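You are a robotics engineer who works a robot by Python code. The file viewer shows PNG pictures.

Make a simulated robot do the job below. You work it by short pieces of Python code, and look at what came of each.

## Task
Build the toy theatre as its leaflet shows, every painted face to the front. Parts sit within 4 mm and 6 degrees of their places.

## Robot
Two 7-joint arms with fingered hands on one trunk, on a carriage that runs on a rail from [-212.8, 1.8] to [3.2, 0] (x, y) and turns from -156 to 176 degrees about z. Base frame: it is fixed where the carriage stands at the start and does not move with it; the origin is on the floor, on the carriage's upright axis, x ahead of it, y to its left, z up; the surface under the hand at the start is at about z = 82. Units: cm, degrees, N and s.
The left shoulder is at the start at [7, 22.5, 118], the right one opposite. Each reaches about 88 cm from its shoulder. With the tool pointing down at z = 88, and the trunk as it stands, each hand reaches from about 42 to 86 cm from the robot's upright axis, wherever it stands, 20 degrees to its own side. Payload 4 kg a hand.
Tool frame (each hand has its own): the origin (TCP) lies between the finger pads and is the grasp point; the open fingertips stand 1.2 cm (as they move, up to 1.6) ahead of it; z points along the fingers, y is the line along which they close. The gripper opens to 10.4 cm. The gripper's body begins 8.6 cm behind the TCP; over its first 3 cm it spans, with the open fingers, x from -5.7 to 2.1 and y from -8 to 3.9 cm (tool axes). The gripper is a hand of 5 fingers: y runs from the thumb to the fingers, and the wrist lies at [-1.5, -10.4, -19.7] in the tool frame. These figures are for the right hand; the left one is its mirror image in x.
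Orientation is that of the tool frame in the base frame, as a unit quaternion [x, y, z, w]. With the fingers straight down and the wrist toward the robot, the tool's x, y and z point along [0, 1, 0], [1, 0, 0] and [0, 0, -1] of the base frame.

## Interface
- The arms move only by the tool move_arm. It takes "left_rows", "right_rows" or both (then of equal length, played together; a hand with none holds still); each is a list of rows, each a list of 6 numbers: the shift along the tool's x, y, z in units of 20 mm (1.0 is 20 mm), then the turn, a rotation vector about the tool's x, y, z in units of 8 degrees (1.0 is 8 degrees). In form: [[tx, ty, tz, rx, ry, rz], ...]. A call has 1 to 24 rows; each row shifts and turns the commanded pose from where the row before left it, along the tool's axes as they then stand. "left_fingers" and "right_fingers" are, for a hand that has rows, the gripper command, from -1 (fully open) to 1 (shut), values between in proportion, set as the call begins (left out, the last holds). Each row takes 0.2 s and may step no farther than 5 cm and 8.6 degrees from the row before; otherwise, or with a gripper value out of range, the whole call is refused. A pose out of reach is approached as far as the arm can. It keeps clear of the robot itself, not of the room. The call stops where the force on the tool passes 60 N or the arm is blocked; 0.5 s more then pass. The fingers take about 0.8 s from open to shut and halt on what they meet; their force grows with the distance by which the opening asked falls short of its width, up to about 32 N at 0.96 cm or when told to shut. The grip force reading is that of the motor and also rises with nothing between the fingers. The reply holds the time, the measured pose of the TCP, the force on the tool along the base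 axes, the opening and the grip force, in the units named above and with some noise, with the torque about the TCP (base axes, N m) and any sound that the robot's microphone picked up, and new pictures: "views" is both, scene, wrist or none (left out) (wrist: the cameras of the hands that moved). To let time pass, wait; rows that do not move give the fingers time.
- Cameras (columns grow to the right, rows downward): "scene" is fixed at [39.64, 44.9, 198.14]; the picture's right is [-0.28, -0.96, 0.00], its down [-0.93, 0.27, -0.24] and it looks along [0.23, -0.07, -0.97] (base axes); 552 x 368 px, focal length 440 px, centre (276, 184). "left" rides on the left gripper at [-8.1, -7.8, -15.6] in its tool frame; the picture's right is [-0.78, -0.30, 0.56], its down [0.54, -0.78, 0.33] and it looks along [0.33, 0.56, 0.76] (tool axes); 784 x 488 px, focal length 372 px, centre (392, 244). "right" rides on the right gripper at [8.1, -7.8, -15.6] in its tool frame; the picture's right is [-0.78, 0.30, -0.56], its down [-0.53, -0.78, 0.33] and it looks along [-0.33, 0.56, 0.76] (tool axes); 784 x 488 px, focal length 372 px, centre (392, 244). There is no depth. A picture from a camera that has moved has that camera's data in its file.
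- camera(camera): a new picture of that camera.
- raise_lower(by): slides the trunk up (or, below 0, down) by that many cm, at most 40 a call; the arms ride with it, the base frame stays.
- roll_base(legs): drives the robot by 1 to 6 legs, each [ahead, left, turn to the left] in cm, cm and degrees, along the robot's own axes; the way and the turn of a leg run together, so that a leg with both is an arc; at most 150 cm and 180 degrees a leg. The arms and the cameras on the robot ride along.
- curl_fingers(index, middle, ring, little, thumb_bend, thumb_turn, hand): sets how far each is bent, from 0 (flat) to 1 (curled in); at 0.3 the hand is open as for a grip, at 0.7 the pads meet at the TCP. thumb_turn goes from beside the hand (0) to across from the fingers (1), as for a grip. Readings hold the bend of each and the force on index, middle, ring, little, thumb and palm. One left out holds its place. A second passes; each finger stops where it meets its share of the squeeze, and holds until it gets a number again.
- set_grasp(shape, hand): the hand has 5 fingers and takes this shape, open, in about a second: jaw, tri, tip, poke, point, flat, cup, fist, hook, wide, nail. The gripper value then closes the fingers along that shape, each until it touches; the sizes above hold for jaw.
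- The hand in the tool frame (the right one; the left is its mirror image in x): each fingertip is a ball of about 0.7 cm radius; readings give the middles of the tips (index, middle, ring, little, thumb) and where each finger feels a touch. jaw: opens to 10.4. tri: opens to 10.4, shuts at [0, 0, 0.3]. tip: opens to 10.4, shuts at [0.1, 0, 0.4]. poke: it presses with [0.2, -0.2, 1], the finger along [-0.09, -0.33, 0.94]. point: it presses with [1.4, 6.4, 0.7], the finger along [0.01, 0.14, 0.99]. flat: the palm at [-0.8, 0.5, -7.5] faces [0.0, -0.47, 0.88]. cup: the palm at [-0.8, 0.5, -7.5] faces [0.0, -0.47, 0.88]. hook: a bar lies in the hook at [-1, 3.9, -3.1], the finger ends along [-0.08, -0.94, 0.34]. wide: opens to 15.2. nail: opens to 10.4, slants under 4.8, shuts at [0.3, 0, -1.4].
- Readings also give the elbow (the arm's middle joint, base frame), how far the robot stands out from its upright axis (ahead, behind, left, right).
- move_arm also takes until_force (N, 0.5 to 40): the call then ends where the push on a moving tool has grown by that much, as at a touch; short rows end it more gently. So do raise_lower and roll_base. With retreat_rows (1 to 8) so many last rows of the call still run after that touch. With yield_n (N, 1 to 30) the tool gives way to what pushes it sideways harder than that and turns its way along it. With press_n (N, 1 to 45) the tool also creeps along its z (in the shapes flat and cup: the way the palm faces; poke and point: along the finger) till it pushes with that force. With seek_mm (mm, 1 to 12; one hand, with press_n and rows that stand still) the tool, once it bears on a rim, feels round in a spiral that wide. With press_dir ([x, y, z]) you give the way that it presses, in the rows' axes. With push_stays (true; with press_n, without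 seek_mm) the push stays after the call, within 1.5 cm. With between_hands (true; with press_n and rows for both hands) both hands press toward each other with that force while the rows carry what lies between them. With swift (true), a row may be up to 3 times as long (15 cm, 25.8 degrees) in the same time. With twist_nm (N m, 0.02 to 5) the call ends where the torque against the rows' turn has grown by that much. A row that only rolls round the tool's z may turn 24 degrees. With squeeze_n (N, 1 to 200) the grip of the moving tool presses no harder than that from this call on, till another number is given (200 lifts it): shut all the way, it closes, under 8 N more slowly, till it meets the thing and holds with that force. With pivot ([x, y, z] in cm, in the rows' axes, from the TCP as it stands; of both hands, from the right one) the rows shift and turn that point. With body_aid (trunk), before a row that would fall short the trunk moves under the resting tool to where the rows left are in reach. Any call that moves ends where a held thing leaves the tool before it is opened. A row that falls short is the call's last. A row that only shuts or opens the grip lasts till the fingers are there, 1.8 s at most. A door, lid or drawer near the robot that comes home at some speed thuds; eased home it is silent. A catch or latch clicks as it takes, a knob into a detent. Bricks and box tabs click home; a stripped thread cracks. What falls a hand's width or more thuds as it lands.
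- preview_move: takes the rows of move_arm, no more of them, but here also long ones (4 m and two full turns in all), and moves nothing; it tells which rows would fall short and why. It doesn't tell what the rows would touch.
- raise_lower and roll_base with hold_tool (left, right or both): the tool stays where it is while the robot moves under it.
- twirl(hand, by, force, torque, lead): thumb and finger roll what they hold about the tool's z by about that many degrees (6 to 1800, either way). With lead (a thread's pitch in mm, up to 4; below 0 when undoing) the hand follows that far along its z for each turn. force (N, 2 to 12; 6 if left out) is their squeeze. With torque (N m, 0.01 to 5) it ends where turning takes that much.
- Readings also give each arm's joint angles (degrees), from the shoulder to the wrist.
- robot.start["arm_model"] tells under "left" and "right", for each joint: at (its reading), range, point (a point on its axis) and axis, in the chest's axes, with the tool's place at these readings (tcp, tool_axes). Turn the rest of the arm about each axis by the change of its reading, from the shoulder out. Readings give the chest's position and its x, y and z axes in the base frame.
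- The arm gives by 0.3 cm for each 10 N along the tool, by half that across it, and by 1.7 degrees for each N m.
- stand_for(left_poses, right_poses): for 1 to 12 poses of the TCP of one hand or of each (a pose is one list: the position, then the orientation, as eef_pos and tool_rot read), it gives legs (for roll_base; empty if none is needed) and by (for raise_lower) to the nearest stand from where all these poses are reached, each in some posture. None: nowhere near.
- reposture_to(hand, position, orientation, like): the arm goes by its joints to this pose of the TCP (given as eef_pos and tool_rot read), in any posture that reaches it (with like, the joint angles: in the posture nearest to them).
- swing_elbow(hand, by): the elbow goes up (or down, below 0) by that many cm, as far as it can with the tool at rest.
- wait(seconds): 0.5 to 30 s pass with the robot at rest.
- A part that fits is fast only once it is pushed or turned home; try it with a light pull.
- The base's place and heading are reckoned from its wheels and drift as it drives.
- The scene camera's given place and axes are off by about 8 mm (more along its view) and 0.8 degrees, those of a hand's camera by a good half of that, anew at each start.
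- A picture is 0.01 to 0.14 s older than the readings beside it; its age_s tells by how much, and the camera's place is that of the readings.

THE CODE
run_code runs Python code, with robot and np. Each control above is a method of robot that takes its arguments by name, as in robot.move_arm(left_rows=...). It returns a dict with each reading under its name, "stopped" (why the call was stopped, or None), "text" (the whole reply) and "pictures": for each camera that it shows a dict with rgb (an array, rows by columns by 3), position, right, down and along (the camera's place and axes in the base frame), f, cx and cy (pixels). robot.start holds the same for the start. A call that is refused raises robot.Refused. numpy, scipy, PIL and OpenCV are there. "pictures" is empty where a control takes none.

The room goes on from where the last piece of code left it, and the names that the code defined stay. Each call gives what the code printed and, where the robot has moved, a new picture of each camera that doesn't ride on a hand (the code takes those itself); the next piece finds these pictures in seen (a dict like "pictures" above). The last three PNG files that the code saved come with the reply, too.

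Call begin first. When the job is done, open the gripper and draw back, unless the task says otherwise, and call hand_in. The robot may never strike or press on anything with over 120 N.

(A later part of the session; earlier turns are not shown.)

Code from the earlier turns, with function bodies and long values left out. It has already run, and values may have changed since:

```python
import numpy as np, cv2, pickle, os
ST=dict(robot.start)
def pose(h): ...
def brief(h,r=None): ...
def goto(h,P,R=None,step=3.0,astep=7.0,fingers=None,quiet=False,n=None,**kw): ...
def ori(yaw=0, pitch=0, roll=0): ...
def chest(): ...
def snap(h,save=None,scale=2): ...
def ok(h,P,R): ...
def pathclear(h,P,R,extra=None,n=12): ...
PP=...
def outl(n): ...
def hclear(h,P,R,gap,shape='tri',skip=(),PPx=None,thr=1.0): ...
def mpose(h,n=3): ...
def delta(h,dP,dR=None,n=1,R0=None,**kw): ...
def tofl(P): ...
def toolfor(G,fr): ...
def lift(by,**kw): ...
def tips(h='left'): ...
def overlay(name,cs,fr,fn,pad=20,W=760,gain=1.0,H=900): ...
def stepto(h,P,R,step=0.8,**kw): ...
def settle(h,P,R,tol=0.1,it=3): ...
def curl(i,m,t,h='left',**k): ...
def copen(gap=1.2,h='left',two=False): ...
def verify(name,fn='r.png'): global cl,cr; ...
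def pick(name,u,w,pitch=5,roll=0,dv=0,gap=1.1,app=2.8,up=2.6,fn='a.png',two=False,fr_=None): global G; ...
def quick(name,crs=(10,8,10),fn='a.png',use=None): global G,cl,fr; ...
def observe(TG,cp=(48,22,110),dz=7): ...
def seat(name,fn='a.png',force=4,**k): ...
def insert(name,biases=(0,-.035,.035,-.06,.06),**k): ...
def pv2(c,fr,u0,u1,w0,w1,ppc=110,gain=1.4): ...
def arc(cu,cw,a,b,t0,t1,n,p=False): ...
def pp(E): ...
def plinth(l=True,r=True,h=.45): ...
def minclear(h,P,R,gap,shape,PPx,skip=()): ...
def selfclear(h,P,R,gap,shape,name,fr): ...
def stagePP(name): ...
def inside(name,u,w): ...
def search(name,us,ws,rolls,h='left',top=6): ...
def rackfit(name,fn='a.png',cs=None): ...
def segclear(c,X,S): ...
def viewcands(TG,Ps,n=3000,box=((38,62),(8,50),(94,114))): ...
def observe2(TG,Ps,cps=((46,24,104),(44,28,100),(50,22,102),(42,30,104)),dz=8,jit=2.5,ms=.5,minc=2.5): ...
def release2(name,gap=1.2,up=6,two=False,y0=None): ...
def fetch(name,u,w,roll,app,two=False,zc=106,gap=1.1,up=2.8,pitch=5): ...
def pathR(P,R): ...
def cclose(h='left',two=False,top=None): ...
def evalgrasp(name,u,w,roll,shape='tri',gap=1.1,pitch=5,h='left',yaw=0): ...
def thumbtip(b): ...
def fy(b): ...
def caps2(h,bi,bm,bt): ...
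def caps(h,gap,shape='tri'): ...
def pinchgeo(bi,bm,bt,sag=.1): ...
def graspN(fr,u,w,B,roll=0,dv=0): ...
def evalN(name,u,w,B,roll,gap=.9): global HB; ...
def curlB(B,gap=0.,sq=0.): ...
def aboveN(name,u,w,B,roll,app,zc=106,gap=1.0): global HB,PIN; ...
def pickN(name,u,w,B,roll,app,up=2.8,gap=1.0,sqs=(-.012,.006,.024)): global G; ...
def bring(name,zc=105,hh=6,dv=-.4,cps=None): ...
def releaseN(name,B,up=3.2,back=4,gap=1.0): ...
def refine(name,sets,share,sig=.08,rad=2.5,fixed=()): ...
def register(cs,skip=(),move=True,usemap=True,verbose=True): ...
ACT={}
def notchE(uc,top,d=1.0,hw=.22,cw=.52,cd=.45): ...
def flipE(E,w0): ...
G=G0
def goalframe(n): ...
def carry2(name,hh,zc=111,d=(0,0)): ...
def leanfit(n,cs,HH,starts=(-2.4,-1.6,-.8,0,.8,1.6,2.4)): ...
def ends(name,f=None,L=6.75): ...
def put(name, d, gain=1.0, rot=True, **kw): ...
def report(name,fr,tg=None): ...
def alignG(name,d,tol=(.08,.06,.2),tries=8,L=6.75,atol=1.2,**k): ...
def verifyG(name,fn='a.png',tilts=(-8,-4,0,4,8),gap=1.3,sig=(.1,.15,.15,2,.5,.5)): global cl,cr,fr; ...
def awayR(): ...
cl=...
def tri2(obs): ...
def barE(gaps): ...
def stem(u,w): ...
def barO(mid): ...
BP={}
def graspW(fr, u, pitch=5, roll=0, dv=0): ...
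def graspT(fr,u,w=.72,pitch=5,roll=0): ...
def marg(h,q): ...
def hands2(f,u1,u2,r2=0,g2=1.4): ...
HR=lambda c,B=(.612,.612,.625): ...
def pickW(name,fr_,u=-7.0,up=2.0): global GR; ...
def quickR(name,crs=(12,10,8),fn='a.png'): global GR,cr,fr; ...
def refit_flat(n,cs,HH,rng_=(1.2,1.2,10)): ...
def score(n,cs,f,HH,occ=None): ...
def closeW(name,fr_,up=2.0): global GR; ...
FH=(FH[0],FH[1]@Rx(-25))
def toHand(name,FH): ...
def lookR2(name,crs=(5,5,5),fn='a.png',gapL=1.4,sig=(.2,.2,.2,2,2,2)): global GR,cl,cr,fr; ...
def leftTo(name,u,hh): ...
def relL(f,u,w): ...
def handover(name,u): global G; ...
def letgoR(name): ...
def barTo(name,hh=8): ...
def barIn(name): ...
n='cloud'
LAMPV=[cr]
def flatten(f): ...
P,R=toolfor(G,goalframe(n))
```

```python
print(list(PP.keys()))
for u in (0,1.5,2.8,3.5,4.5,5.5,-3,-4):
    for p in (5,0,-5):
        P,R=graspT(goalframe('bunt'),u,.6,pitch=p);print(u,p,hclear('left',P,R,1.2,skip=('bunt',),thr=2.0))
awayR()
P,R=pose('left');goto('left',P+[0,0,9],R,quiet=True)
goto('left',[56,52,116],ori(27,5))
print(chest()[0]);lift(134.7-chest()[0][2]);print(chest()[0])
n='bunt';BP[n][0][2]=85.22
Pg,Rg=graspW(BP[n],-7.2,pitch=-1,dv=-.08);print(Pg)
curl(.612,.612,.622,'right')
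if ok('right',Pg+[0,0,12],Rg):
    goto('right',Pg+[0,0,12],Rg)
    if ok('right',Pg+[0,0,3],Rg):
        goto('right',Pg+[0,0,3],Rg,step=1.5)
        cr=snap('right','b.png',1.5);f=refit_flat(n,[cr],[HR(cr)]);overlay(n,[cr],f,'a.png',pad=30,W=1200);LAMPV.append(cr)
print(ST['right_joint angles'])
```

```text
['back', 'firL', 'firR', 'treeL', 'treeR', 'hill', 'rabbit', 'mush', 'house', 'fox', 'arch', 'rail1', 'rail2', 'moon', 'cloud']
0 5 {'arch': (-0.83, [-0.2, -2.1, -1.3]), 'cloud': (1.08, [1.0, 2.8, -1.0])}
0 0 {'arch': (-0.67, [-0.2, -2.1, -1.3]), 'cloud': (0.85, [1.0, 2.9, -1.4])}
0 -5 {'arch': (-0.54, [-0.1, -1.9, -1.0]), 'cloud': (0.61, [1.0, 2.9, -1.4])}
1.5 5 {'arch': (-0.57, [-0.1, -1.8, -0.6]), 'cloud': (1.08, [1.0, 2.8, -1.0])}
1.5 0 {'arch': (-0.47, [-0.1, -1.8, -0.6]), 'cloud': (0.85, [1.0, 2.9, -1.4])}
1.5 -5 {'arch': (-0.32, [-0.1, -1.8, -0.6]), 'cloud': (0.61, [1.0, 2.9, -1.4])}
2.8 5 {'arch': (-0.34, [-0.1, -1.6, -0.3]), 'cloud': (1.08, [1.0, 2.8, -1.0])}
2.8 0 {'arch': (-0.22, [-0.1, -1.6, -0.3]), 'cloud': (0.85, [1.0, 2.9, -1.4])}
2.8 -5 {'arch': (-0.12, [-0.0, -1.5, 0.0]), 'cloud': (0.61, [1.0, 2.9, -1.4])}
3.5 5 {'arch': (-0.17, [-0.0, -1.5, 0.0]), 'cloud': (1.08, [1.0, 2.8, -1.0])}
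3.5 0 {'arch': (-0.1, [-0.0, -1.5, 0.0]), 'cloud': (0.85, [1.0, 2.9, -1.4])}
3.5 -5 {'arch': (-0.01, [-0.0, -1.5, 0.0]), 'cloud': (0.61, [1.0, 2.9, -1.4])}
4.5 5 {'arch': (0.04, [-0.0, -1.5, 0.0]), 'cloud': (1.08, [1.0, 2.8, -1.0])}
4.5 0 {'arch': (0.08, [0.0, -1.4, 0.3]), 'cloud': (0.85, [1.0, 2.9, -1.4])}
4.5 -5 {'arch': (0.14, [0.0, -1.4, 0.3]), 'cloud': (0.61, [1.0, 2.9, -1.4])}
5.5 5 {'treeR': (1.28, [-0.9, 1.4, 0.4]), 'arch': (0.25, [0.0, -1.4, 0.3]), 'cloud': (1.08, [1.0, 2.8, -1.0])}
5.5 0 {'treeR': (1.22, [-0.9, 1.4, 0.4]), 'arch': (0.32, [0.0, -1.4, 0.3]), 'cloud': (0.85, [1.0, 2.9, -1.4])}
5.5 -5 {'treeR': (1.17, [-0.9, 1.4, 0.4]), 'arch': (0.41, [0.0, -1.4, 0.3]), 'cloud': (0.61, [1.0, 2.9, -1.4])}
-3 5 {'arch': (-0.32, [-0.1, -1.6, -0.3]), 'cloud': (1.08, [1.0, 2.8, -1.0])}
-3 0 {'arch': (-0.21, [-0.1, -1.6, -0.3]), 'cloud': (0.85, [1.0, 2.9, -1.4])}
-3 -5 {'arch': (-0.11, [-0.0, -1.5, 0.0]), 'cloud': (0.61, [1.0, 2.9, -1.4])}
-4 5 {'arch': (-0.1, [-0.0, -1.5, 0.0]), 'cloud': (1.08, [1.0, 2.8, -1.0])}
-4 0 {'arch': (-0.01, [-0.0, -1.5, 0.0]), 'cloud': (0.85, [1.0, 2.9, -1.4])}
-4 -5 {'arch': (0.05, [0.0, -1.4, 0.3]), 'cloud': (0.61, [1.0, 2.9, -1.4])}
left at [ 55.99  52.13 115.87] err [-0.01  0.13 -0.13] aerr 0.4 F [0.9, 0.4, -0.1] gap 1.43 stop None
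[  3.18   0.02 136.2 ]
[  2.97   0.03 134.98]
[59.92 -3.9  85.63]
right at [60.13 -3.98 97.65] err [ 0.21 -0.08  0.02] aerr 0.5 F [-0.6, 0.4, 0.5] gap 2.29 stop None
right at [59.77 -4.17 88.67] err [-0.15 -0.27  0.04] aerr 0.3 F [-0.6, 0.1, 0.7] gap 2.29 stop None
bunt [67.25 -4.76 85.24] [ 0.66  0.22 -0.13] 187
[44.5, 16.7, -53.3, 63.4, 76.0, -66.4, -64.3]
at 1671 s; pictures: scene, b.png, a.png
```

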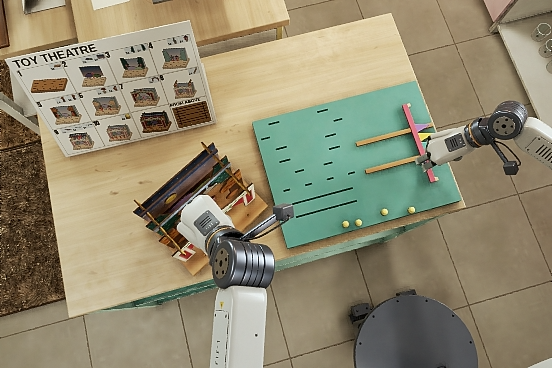

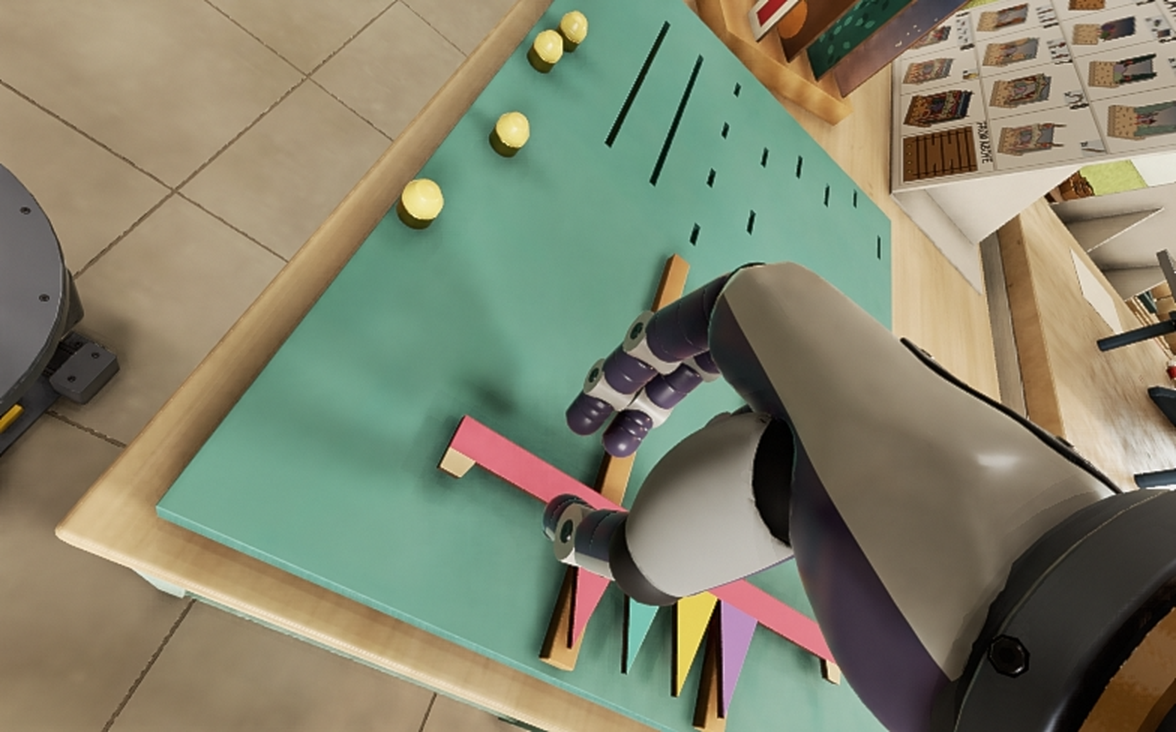

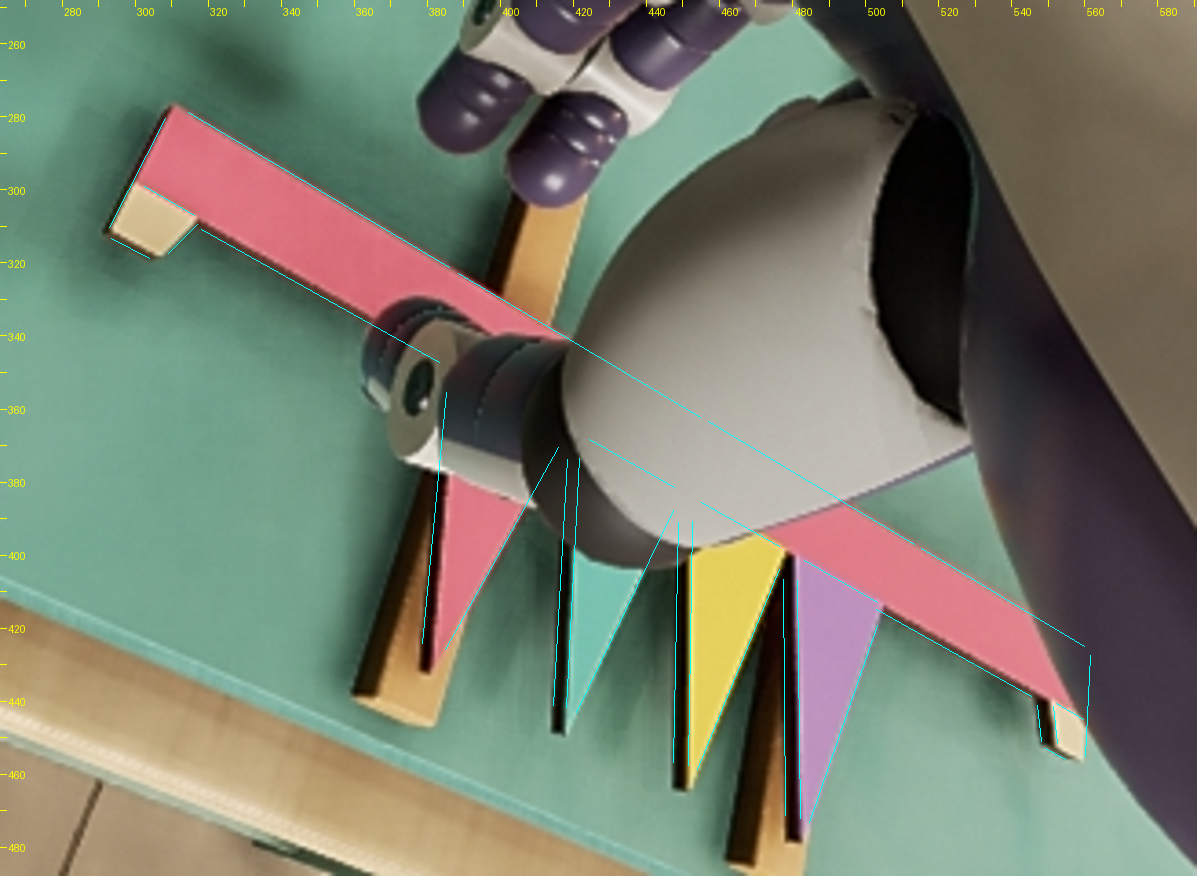

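```python
print(outl('arch'))
print(tofl(PP['arch'][0]), tofl(ACT['arch'][0]+ACT['arch'][1]@[0,0,17]))
for u in (3.5,4.5,5.5,6.5,-4.5,-5.5,-6.5):
    for p in (5,-5,-10):
        for w in (.6,.9):
            P,R=graspT(goalframe('bunt'),u,w,pitch=p);print(u,p,w,[{k:v[0] for k,v in hclear('left',P,R,g,skip=('bunt',),thr=1.0).items()} for g in (.3,.8)])
```

```text
[[-12.     0.  ]
 [ -8.5    0.  ]
 [ -8.5    6.3 ]
 [ -4.47  12.3 ]
 [  4.47  12.3 ]
 [  8.5    6.3 ]
 [  8.5    0.  ]
 [ 12.     0.  ]
 [ 12.    15.  ]
 [  5.9   15.  ]
 [  0.    17.5 ]
 [ -5.9   15.  ]
 [-12.    15.  ]]
[-0.   -6.75  0.  ] [ 0.01 -6.78 16.97]
3.5 5 0.6 [{'arch': 0.17}, {'arch': -0.03}]
3.5 5 0.9 [{'arch': 0.34}, {'arch': 0.13}]
3.5 -5 0.6 [{'arch': 0.36, 'cloud': 0.89}, {'arch': 0.15, 'cloud': 0.73}]
3.5 -5 0.9 [{'arch': 0.48}, {'arch': 0.26, 'cloud': 0.89}]
3.5 -10 0.6 [{'arch': 0.42, 'cloud': 0.59}, {'arch': 0.23, 'cloud': 0.45}]
3.5 -10 0.9 [{'arch': 0.52, 'cloud': 0.79}, {'arch': 0.31, 'cloud': 0.63}]
4.5 5 0.6 [{'arch': 0.4}, {'arch': 0.19}]
4.5 5 0.9 [{'arch': 0.56}, {'arch': 0.35}]
4.5 -5 0.6 [{'arch': 0.53, 'cloud': 0.89}, {'arch': 0.31, 'cloud': 0.73}]
4.5 -5 0.9 [{'arch': 0.65}, {'arch': 0.46, 'cloud': 0.89}]
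4.5 -10 0.6 [{'arch': 0.57, 'cloud': 0.59}, {'arch': 0.36, 'cloud': 0.45}]
4.5 -10 0.9 [{'arch': 0.7, 'cloud': 0.79}, {'arch': 0.53, 'cloud': 0.63}]
5.5 5 0.6 [{'arch': 0.63}, {'arch': 0.41}]
5.5 5 0.9 [{'arch': 0.79}, {'arch': 0.59}]
5.5 -5 0.6 [{'arch': 0.71, 'cloud': 0.89}, {'arch': 0.53, 'cloud': 0.73}]
5.5 -5 0.9 [{'arch': 0.89}, {'arch': 0.73, 'cloud': 0.89}]
5.5 -10 0.6 [{'arch': 0.76, 'cloud': 0.59}, {'arch': 0.61, 'cloud': 0.45}]
5.5 -10 0.9 [{'arch': 0.95, 'cloud': 0.79}, {'arch': 0.81, 'cloud': 0.63}]
6.5 5 0.6 [{'treeR': 0.95, 'arch': 0.76}, {'treeR': 0.8, 'arch': 0.56}]
6.5 5 0.9 [{'arch': 0.96}, {'arch': 0.78}]
6.5 -5 0.6 [{'treeR': 0.84, 'arch': 0.87, 'cloud': 0.89}, {'treeR': 0.67, 'arch': 0.71, 'cloud': 0.73}]
6.5 -5 0.9 [{}, {'treeR': 0.87, 'arch': 0.95, 'cloud': 0.89}]
6.5 -10 0.6 [{'treeR': 0.76, 'arch': 0.93, 'cloud': 0.59}, {'treeR': 0.59, 'arch': 0.79, 'cloud': 0.45}]
6.5 -10 0.9 [{'treeR': 0.99, 'cloud': 0.79}, {'treeR': 0.81, 'cloud': 0.63}]
-4.5 5 0.6 [{'arch': 0.38}, {'arch': 0.18}]
-4.5 5 0.9 [{'arch': 0.55}, {'arch': 0.35}]
-4.5 -5 0.6 [{'arch': 0.53, 'cloud': 0.89}, {'arch': 0.31, 'cloud': 0.73}]
-4.5 -5 0.9 [{'arch': 0.65}, {'arch': 0.46, 'cloud': 0.89}]
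-4.5 -10 0.6 [{'arch': 0.57, 'cloud': 0.59}, {'arch': 0.36, 'cloud': 0.45}]
-4.5 -10 0.9 [{'arch': 0.7, 'cloud': 0.79}, {'arch': 0.53, 'cloud': 0.63}]
-5.5 5 0.6 [{'arch': 0.62}, {'arch': 0.41}]
-5.5 5 0.9 [{'arch': 0.79}, {'arch': 0.59}]
-5.5 -5 0.6 [{'arch': 0.71, 'cloud': 0.89}, {'arch': 0.53, 'cloud': 0.73}]
-5.5 -5 0.9 [{'arch': 0.89}, {'arch': 0.73, 'cloud': 0.89}]
-5.5 -10 0.6 [{'arch': 0.76, 'cloud': 0.59}, {'arch': 0.61, 'cloud': 0.45}]
-5.5 -10 0.9 [{'arch': 0.95, 'cloud': 0.79}, {'arch': 0.81, 'cloud': 0.63}]
-6.5 5 0.6 [{'treeL': 0.95, 'arch': 0.76}, {'treeL': 0.82, 'arch': 0.56}]
-6.5 5 0.9 [{'arch': 0.96}, {'arch': 0.78}]
-6.5 -5 0.6 [{'treeL': 0.76, 'arch': 0.87, 'cloud': 0.89}, {'treeL': 0.63, 'arch': 0.71, 'cloud': 0.73}]
-6.5 -5 0.9 [{}, {'treeL': 0.88, 'arch': 0.95, 'cloud': 0.89}]
-6.5 -10 0.6 [{'treeL': 0.64, 'arch': 0.93, 'cloud': 0.59}, {'treeL': 0.52, 'arch': 0.79, 'cloud': 0.45}]
-6.5 -10 0.9 [{'treeL': 0.9, 'cloud': 0.79}, {'treeL': 0.77, 'cloud': 0.63}]
at 1671 s; pictures: none, as the robot has not moved
```

```python
f=flatten(f)
Pg,Rg=graspW(f,-7.2,pitch=-1,dv=-.08);print(Pg)
stepto('right',Pg+[0,0,1.8],Rg);settle('right',Pg+[0,0,1.8],Rg)
z=mpose('right',1)[0][2];r=lift(Pg[2]-z,until_force=2.5);brief('right');e=mpose('right',1)[0]-Pg;print(e);tips('right')
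cr=snap('right');overlay(n,[cr],f,'b.png',pad=30,W=1000)
if not r['stopped'] and np.abs(e).max()<.25:
    if closeW(n,f): quickR(n)
```

```text
[60.05 -3.97 85.63]
settled err [ 0.02  0.02 -0.1 ]
right pos [60.12 -4.01 85.65] F [0.8, 0.4, 0.7] M [0.01, 0.02, 0.01] gap 2.29 ff [0.0, 0.1, 0.1, 0.0, 0.0, 0.0] stop None
[ 0.07 -0.06  0.01]
1678.2 [[0.58, 1.85, 0.34], [-1.15, 1.89, 0.37]] [0.09, -1.81, 0.29] [[0.54, 0.78, 0.43], [-0.95, 0.79, 0.3], None, None, [0.0, -0.62, 0.26]] [0.0, 0.0, 0.0, 0.0, 0.0, 0.0] [0.61, 0.61, 1.0, 1.0, 0.61, 1.0]
1679.1 [[0.64, 1.5, 0.38], [-1.12, 1.49, 0.42]] [0.03, -1.49, 0.33] [[0.54, 0.78, 0.43], [-0.95, 0.79, 0.3], None, None, [0.0, -0.62, 0.26]] [0.1, 0.1, 0.0, 0.0, 0.1, 0.0] [0.64, 0.64, 1.0, 1.0, 0.64, 1.0]
1680.4 [[0.67, 1.17, 0.43], [-1.18, 1.27, 0.42]] [-0.09, -1.26, 0.23] [[0.66, 0.57, 0.36], [-1.18, 0.69, 0.41], None, None, [-0.04, -0.78, 0.28]] [5.0, 2.5, 0.0, 0.0, 7.6, 0.0] [0.67, 0.66, 1.0, 1.0, 0.66, 1.0]
right pos [60.12 -4.05 87.47] F [-0.5, 0.3, -0.5] M [0.0, 0.01, 0.0] gap 1.01 ff [5.2, 2.6, 0.0, 0.0, 7.6, 0.0] stop None
1683.2 [[0.67, 1.17, 0.43], [-1.23, 1.32, 0.38]] [-0.09, -1.26, 0.23] [[0.58, 0.54, 0.39], [-1.22, 0.67, 0.39], None, None, [-0.13, -0.83, 0.34]] [5.2, 2.6, 0.0, 0.0, 7.6, 0.0] [0.67, 0.66, 1.0, 1.0, 0.66, 1.0]
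change [-1.82 -3.59  2.54] pinch at [-7.19  0.04  0.84]
at 1683 s; pictures: scene, b.png, a.png
```

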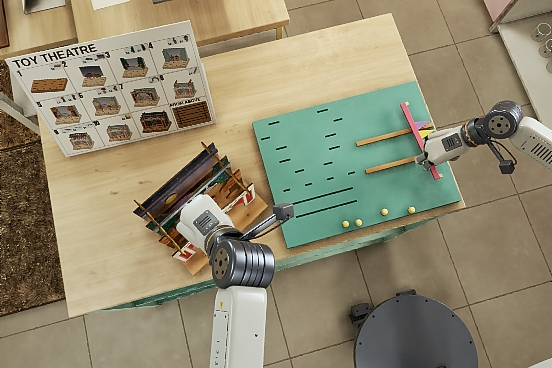

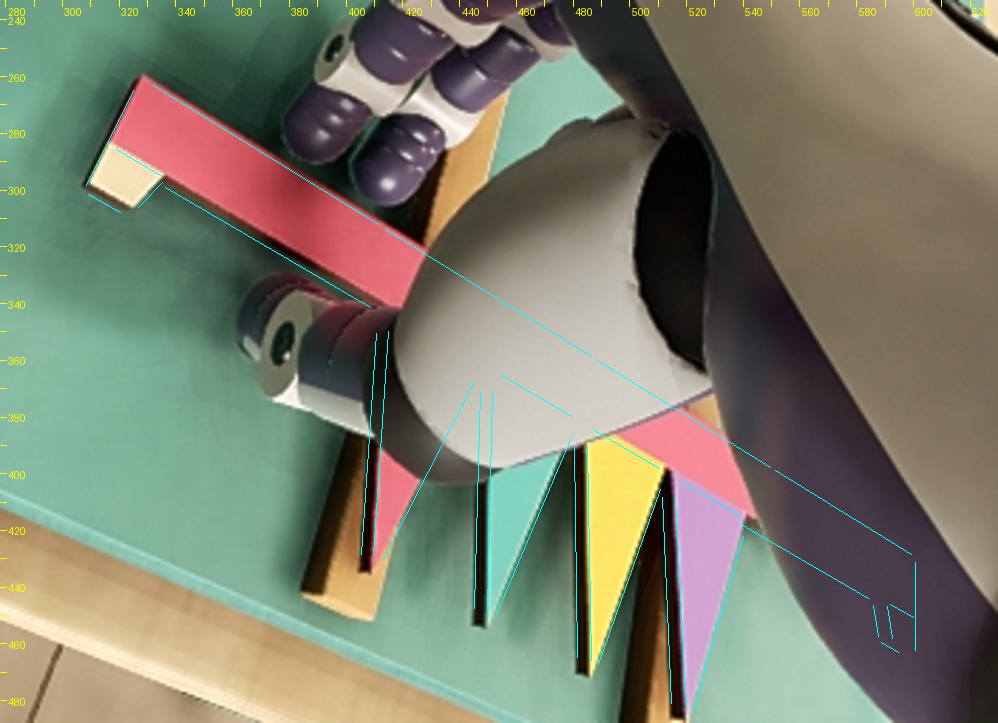

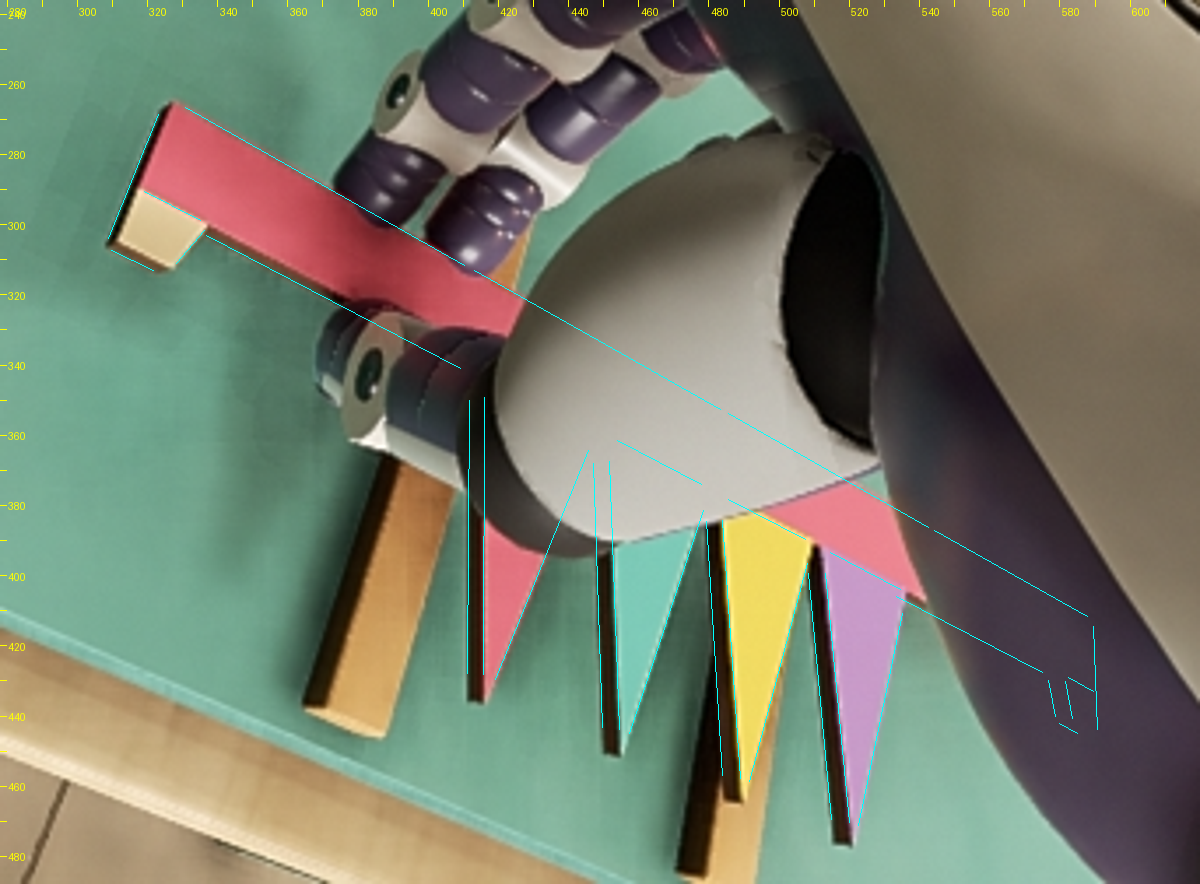

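```python
delta('right',[0,0,4],n=6);quickR(n,crs=(6,4,10));tips('right')
_graspT=graspT
def graspT(fr,u,w=.72,pitch=0,roll=0): return _graspT(fr,u,w,pitch,roll)
FH2=(FH[0]-FH[1][:,0]*4.5+[0,0,.5],FH[1]);print(FH2[0])
if toHand(n,FH2):
    copen(1.4)
    if leftTo(n,5.5,7): lookR2(n)
snap('left','b.png',1.3);tips('right')
```

```text
change [-0.03  0.02  0.08] pinch at [-7.19  0.05  0.85]
1684.7 [[0.67, 1.17, 0.43], [-1.23, 1.32, 0.38]] [-0.09, -1.26, 0.23] [[0.56, 0.62, 0.44], [-1.19, 0.71, 0.41], None, None, [-0.04, -0.75, 0.25]] [5.1, 2.6, 0.1, 0.1, 7.6, 0.0] [0.67, 0.66, 1.0, 1.0, 0.66, 1.0]
[ 60.55   6.77 101.5 ]
right at [ 56.79  12.8  102.63] err [ 0.08 -0.07  0.25] aerr 0.2 F [-0.5, 0.9, -0.3] gap 1.01 stop None
1692.7 [[0.67, 1.17, 0.43], [-1.23, 1.32, 0.38]] [-0.09, -1.26, 0.23] [[0.6, 0.63, 0.36], [-1.13, 0.74, 0.41], None, None, [-0.1, -0.65, 0.32]] [5.2, 2.2, 0.0, 0.0, 7.5, 0.0] [0.67, 0.66, 1.0, 1.0, 0.66, 1.0]
[1.3, -5.0, -36.6, 88.7, 31.7, 12.5, -33.6]
path [10.19  5.61]
left at [ 66.07   3.78 109.05] err [-0.39 -0.07 -0.03] aerr 0.1 F [-0.3, -0.1, 0.5] gap 1.65 stop None
[74.5, 12.5, -69.4, 67.1, 57.1, -97.8, 81.6]
change [-0.98  0.79 -0.7 ] R pinch at [-7.2  -0.02  0.8 ] L pinch at [ 5.19 -0.46  7.77]
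1700.2 [[0.67, 1.17, 0.43], [-1.23, 1.32, 0.38]] [-0.09, -1.26, 0.23] [[0.58, 0.62, 0.42], [-1.18, 0.73, 0.43], None, None, [-0.12, -0.69, 0.2]] [5.2, 2.1, 0.1, 0.0, 7.6, 0.1] [0.67, 0.66, 1.0, 1.0, 0.66, 1.0]
at 1700 s; pictures: scene, a.png, b.png
```

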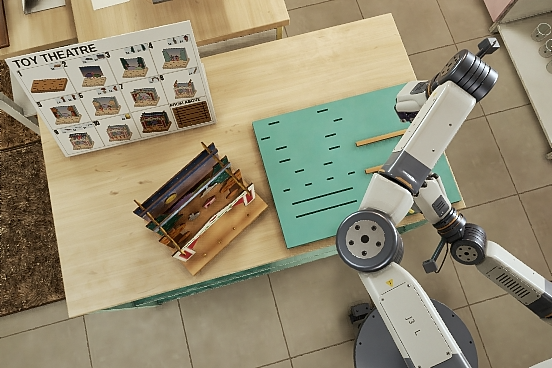

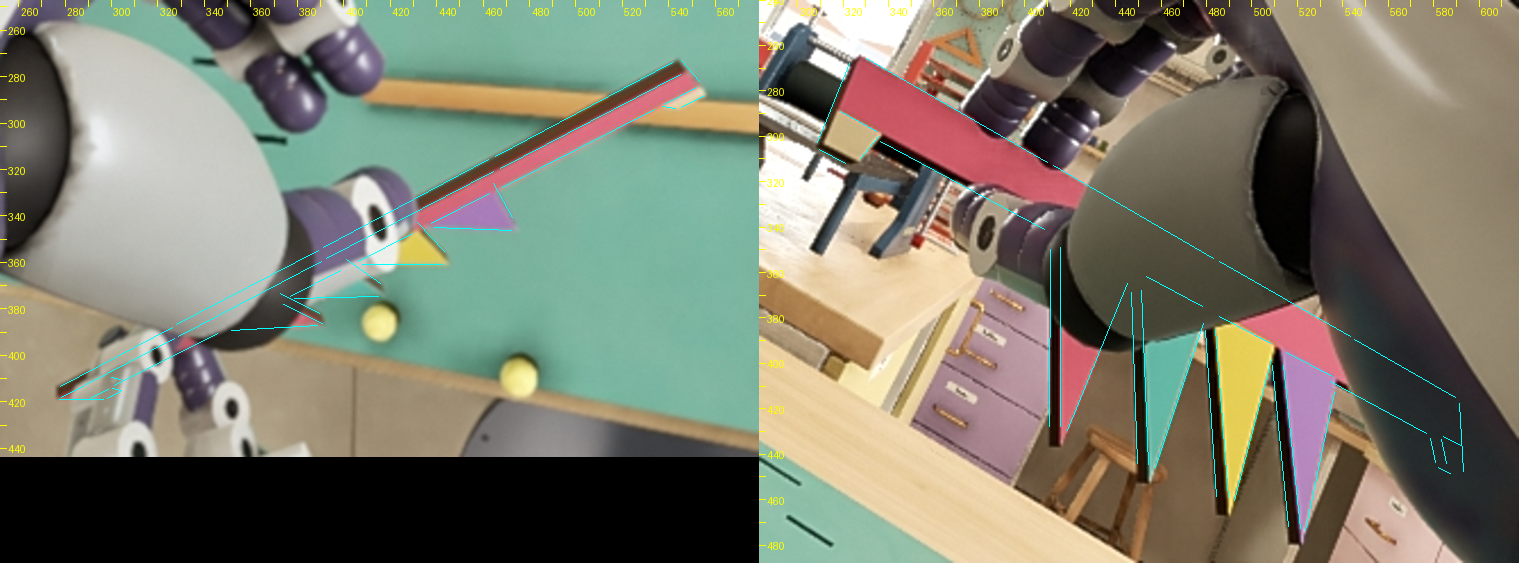

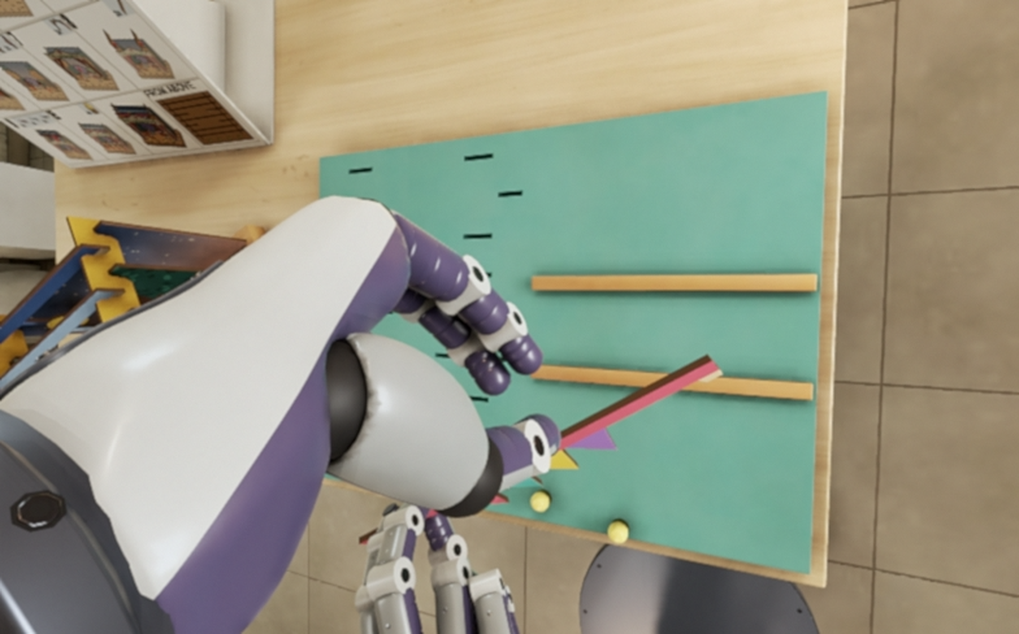

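```python
okh=handover(n,5.5);print(okh)
```

```text
change [-0.11 -0.11  0.05] R pinch at [-7.21 -0.05  0.78] L pinch at [5.46 0.06 2.97]
change [ 0.08  0.09 -0.08] R pinch at [-7.24 -0.08  0.77] L pinch at [ 5.56 -0.05  2.35]
change [ 0.09  0.04 -0.  ] R pinch at [-7.25 -0.08  0.77] L pinch at [5.46 0.07 0.92]
change [0.24 0.13 0.02] R pinch at [-7.22 -0.01  0.81] L pinch at [ 5.56 -0.05  0.69]
left pos [ 63.93   2.09 102.47] F [-0.1, -0.1, 0.3] M [-0.04, 0.02, 0.01] gap 1.65 ff [0.0, 0.1, 0.0, 0.1, 0.0, 0.0] stop None
right pos [ 56.87  12.73 102.51] F [0.2, 0.1, -0.3] M [0.0, -0.02, -0.02] gap 1.01 ff [5.1, 2.2, 0.0, 0.1, 7.4, 0.0] stop None
1709.9 [[-0.6, 0.54, 0.31], [1.2, 0.69, 0.35]] [0.0, -0.8, 0.29] [[-0.6, 0.15, 0.21], [1.2, 0.09, 0.42], None, None, [-0.05, -0.32, 0.3]] [8.5, 1.7, 0.1, 0.1, 10.4, 0.1] [0.71, 0.7, 1.0, 1.0, 0.69, 1.0]
1709.9 [[0.67, 1.17, 0.43], [-1.23, 1.32, 0.38]] [-0.09, -1.26, 0.23] [[0.5, 0.55, 0.34], [-1.24, 0.68, 0.4], None, None, [-0.13, -0.72, 0.34]] [5.0, 2.3, 0.1, 0.0, 7.5, 0.1] [0.67, 0.66, 1.0, 1.0, 0.66, 1.0]
True
at 1710 s; pictures: scene, a.png
```

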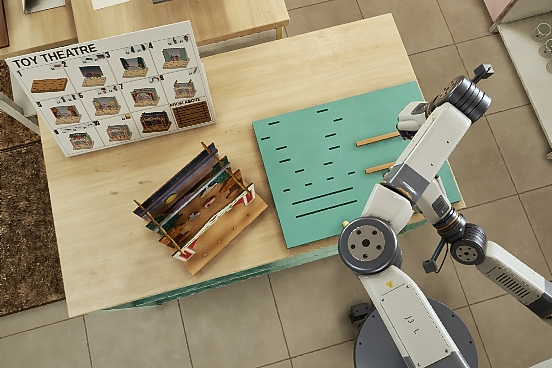

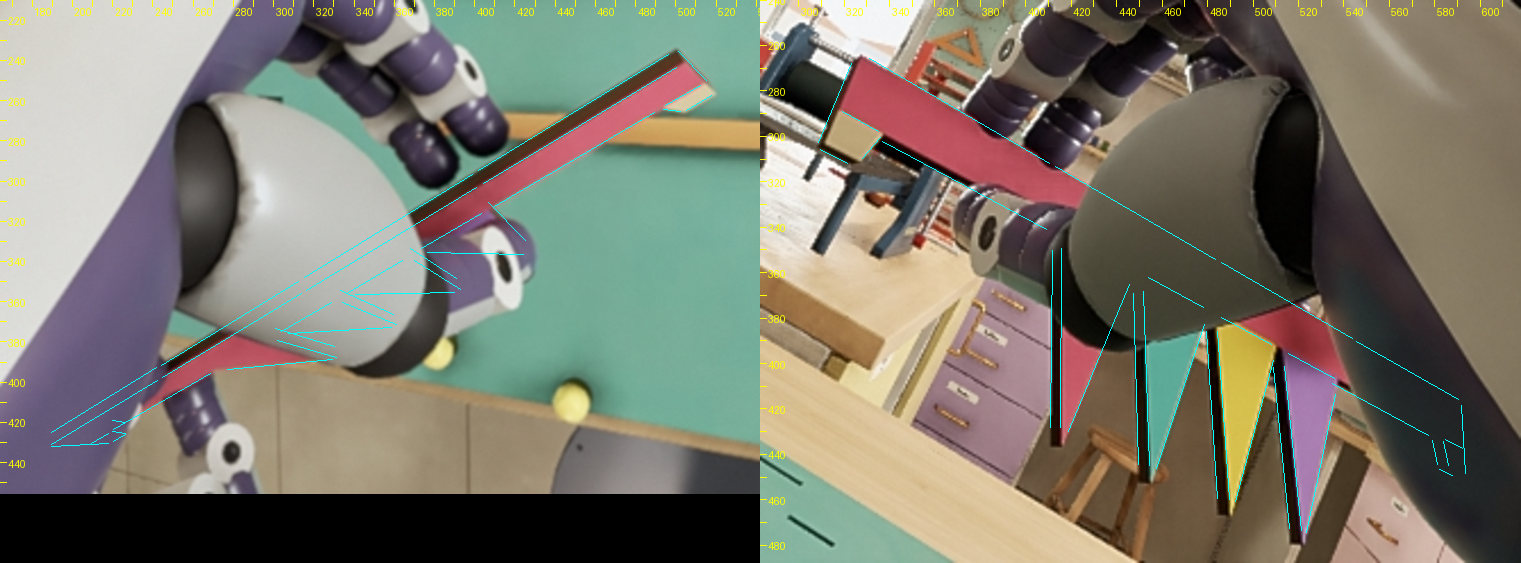

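```python
letgoR(n)
P,R=toolfor(G,goalframe(n));print(P,[hclear('left',P,R,g,skip=(n,),thr=1.5) for g in(.3,.8,1.0)])
```

```text
1711.1 [[0.55, 2.03, 0.39], [-1.04, 1.98, 0.4]] [0.01, -1.97, 0.31] [[0.5, 0.55, 0.34], [-1.24, 0.68, 0.4], None, None, [-0.13, -0.72, 0.34]] [0.0, 0.0, 0.1, 0.1, 0.0, 0.0] [0.6, 0.6, 1.0, 1.0, 0.6, 1.0]
1713.6 [[-0.6, 0.46, 0.31], [1.19, 0.73, 0.56]] [0.13, -0.79, 0.3] [[-0.59, -0.01, 0.3], [1.31, 0.35, 0.45], None, None, [-0.04, -0.21, 0.26]] [7.5, 2.9, 0.0, 0.1, 10.5, 0.1] [0.71, 0.68, 1.0, 1.0, 0.7, 1.0]
  ends [[31.96, -26.66, 15.94], [51.9, -26.94, 17.52]] angles [-26.9  -4.2  -1.8]
pinch [5.62 0.02 0.69]
[ 63.8   49.4  100.83] [{'treeR': (1.42, [-0.9, 0.9, 0.4]), 'arch': (0.79, [0.0, -0.9, 0.3]), 'cloud': (1.37, [1.0, 2.5, -1.3])}, {'treeR': (1.33, [-0.9, 1.2, 0.4]), 'arch': (0.61, [0.0, -1.2, 0.3]), 'cloud': (1.21, [1.0, 2.8, -1.4])}, {'treeR': (1.3, [-0.9, 1.2, 0.4]), 'arch': (0.54, [0.0, -1.2, 0.3]), 'cloud': (1.14, [1.0, 2.7, -1.0])}]
at 1715 s; pictures: scene, a.png
```

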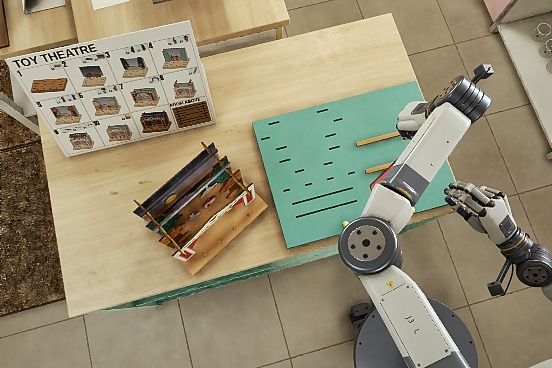

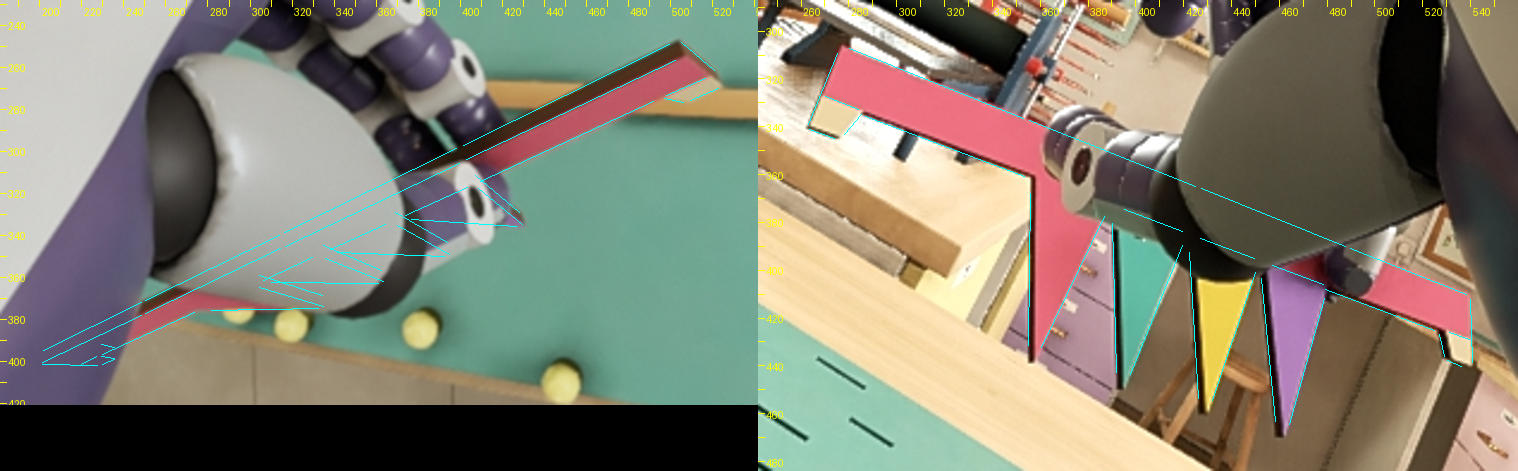

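```python
print(outl('bunt')[:,1].min())
print(barTo(n))
```

```text
-4.4
left at [ 63.85  49.39 108.85] err [ 0.05 -0.01  0.02] aerr 0.4 F [0.8, -0.9, 0.2] gap 0.0 stop None
1727.5 [[-0.6, 0.46, 0.31], [1.19, 0.73, 0.56]] [0.13, -0.79, 0.3] [[-0.6, 0.07, 0.24], [1.34, 0.32, 0.48], None, None, [0.01, -0.31, 0.31]] [7.6, 2.7, 0.1, 0.1, 10.3, 0.1] [0.71, 0.68, 1.0, 1.0, 0.7, 1.0]
[67.1, 68.2, -71.7, 89.4, 47.4, -68.0, 61.5]
views 201 59
views 201 60
views 145 54
173
right at [ 64.95  30.31 102.93] err [ 0.13 -0.14  0.17] aerr 0.5 F [1.2, 0.4, 0.1] gap 9.93 stop None
observer [ 47.99  21.51 108.11] [ 22.93 -31.48  23.72] 3.7986523300116564
  ends [[-10.06, -4.17, 23.27], [9.94, -4.55, 23.5]] angles [-0.3 -0.7 -1.1]
True
at 1734 s; pictures: scene, a.png, b.png, c.png
```

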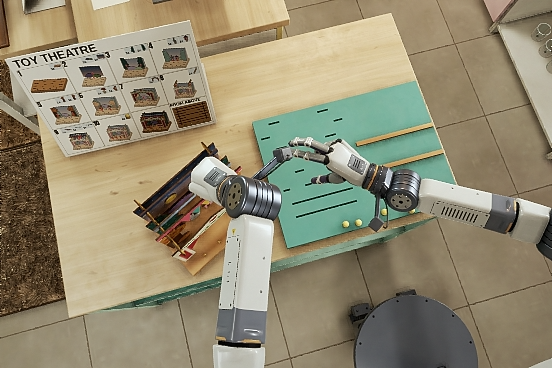

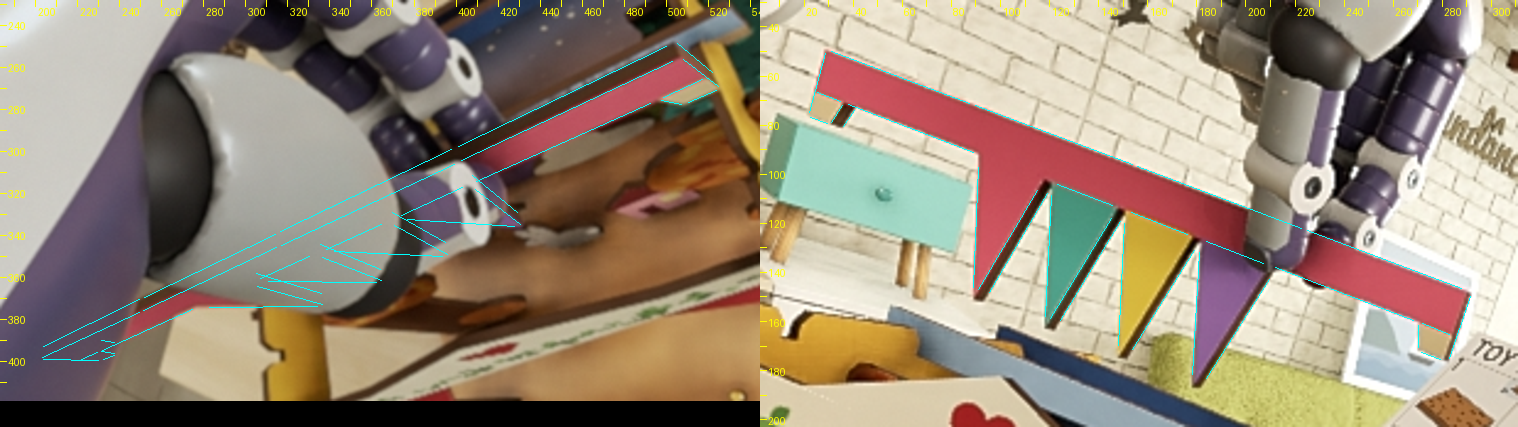

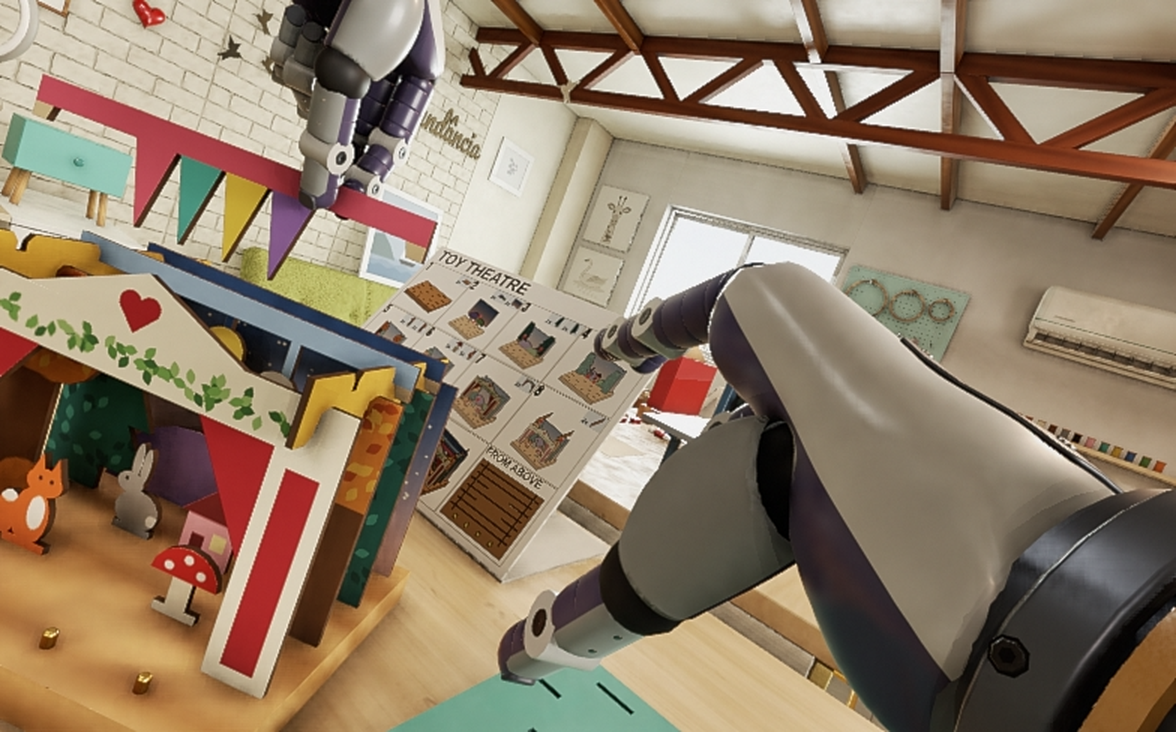

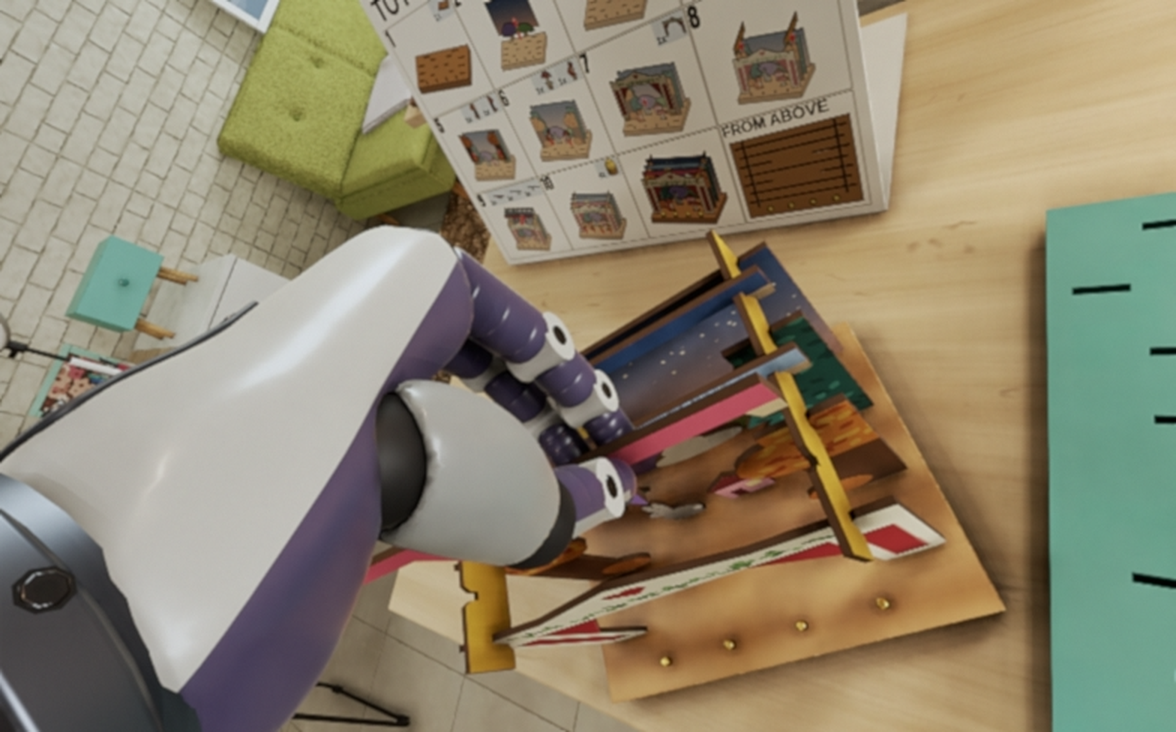

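```python
P,R=toolfor(G,goalframe(n));pc=pathclear('left',P+[0,0,2],R,None);print(pc)
PEGV=[cl,cr]
if pc[1]>2.5:
    print(barIn(n));snap('right','c.png',1.5)
```

```text
[-1.    6.62]
  ends [[-9.98, -4.51, 19.99], [10.02, -4.54, 19.98]] angles [ 0.2  0.  -0.1]
  ends [[-10.0, -4.53, 17.56], [9.99, -4.4, 17.58]] angles [-1.2 -0.1  0.4]
  ends [[-10.0, -4.47, 17.41], [10.0, -4.55, 17.37]] angles [ 0.3  0.1 -0.2]
left pos [ 63.74  49.37 101.82] F [-0.1, 0.5, -0.3] M [0.01, -0.02, -0.01] gap 0.0 ff [7.6, 2.8, 0.0, 0.0, 10.4, 0.0] stop None
  ends [[-10.0, -4.49, 16.55], [10.0, -4.59, 16.51]] angles [ 0.2  0.1 -0.3]
left pos [ 63.74  49.58 101.24] F [-0.6, 0.3, 0.0] M [0.03, 0.02, 0.0] gap 0.0 ff [7.7, 2.8, 0.1, 0.0, 10.4, 0.1] stop None
  ends [[-9.98, -4.47, 15.88], [10.02, -4.58, 15.88]] angles [ 0.4  0.  -0.3]
left pos [ 63.72  49.4  100.82] F [-0.1, 0.6, -0.1] M [0.05, -0.03, 0.0] gap 0.0 ff [7.6, 2.8, 0.1, 0.1, 10.4, 0.0] stop None
  ends [[-10.01, -4.46, 15.45], [9.99, -4.59, 15.45]] angles [ 0.6  0.  -0.4]
True
at 1742 s; pictures: scene, a.png, b.png, c.png
```

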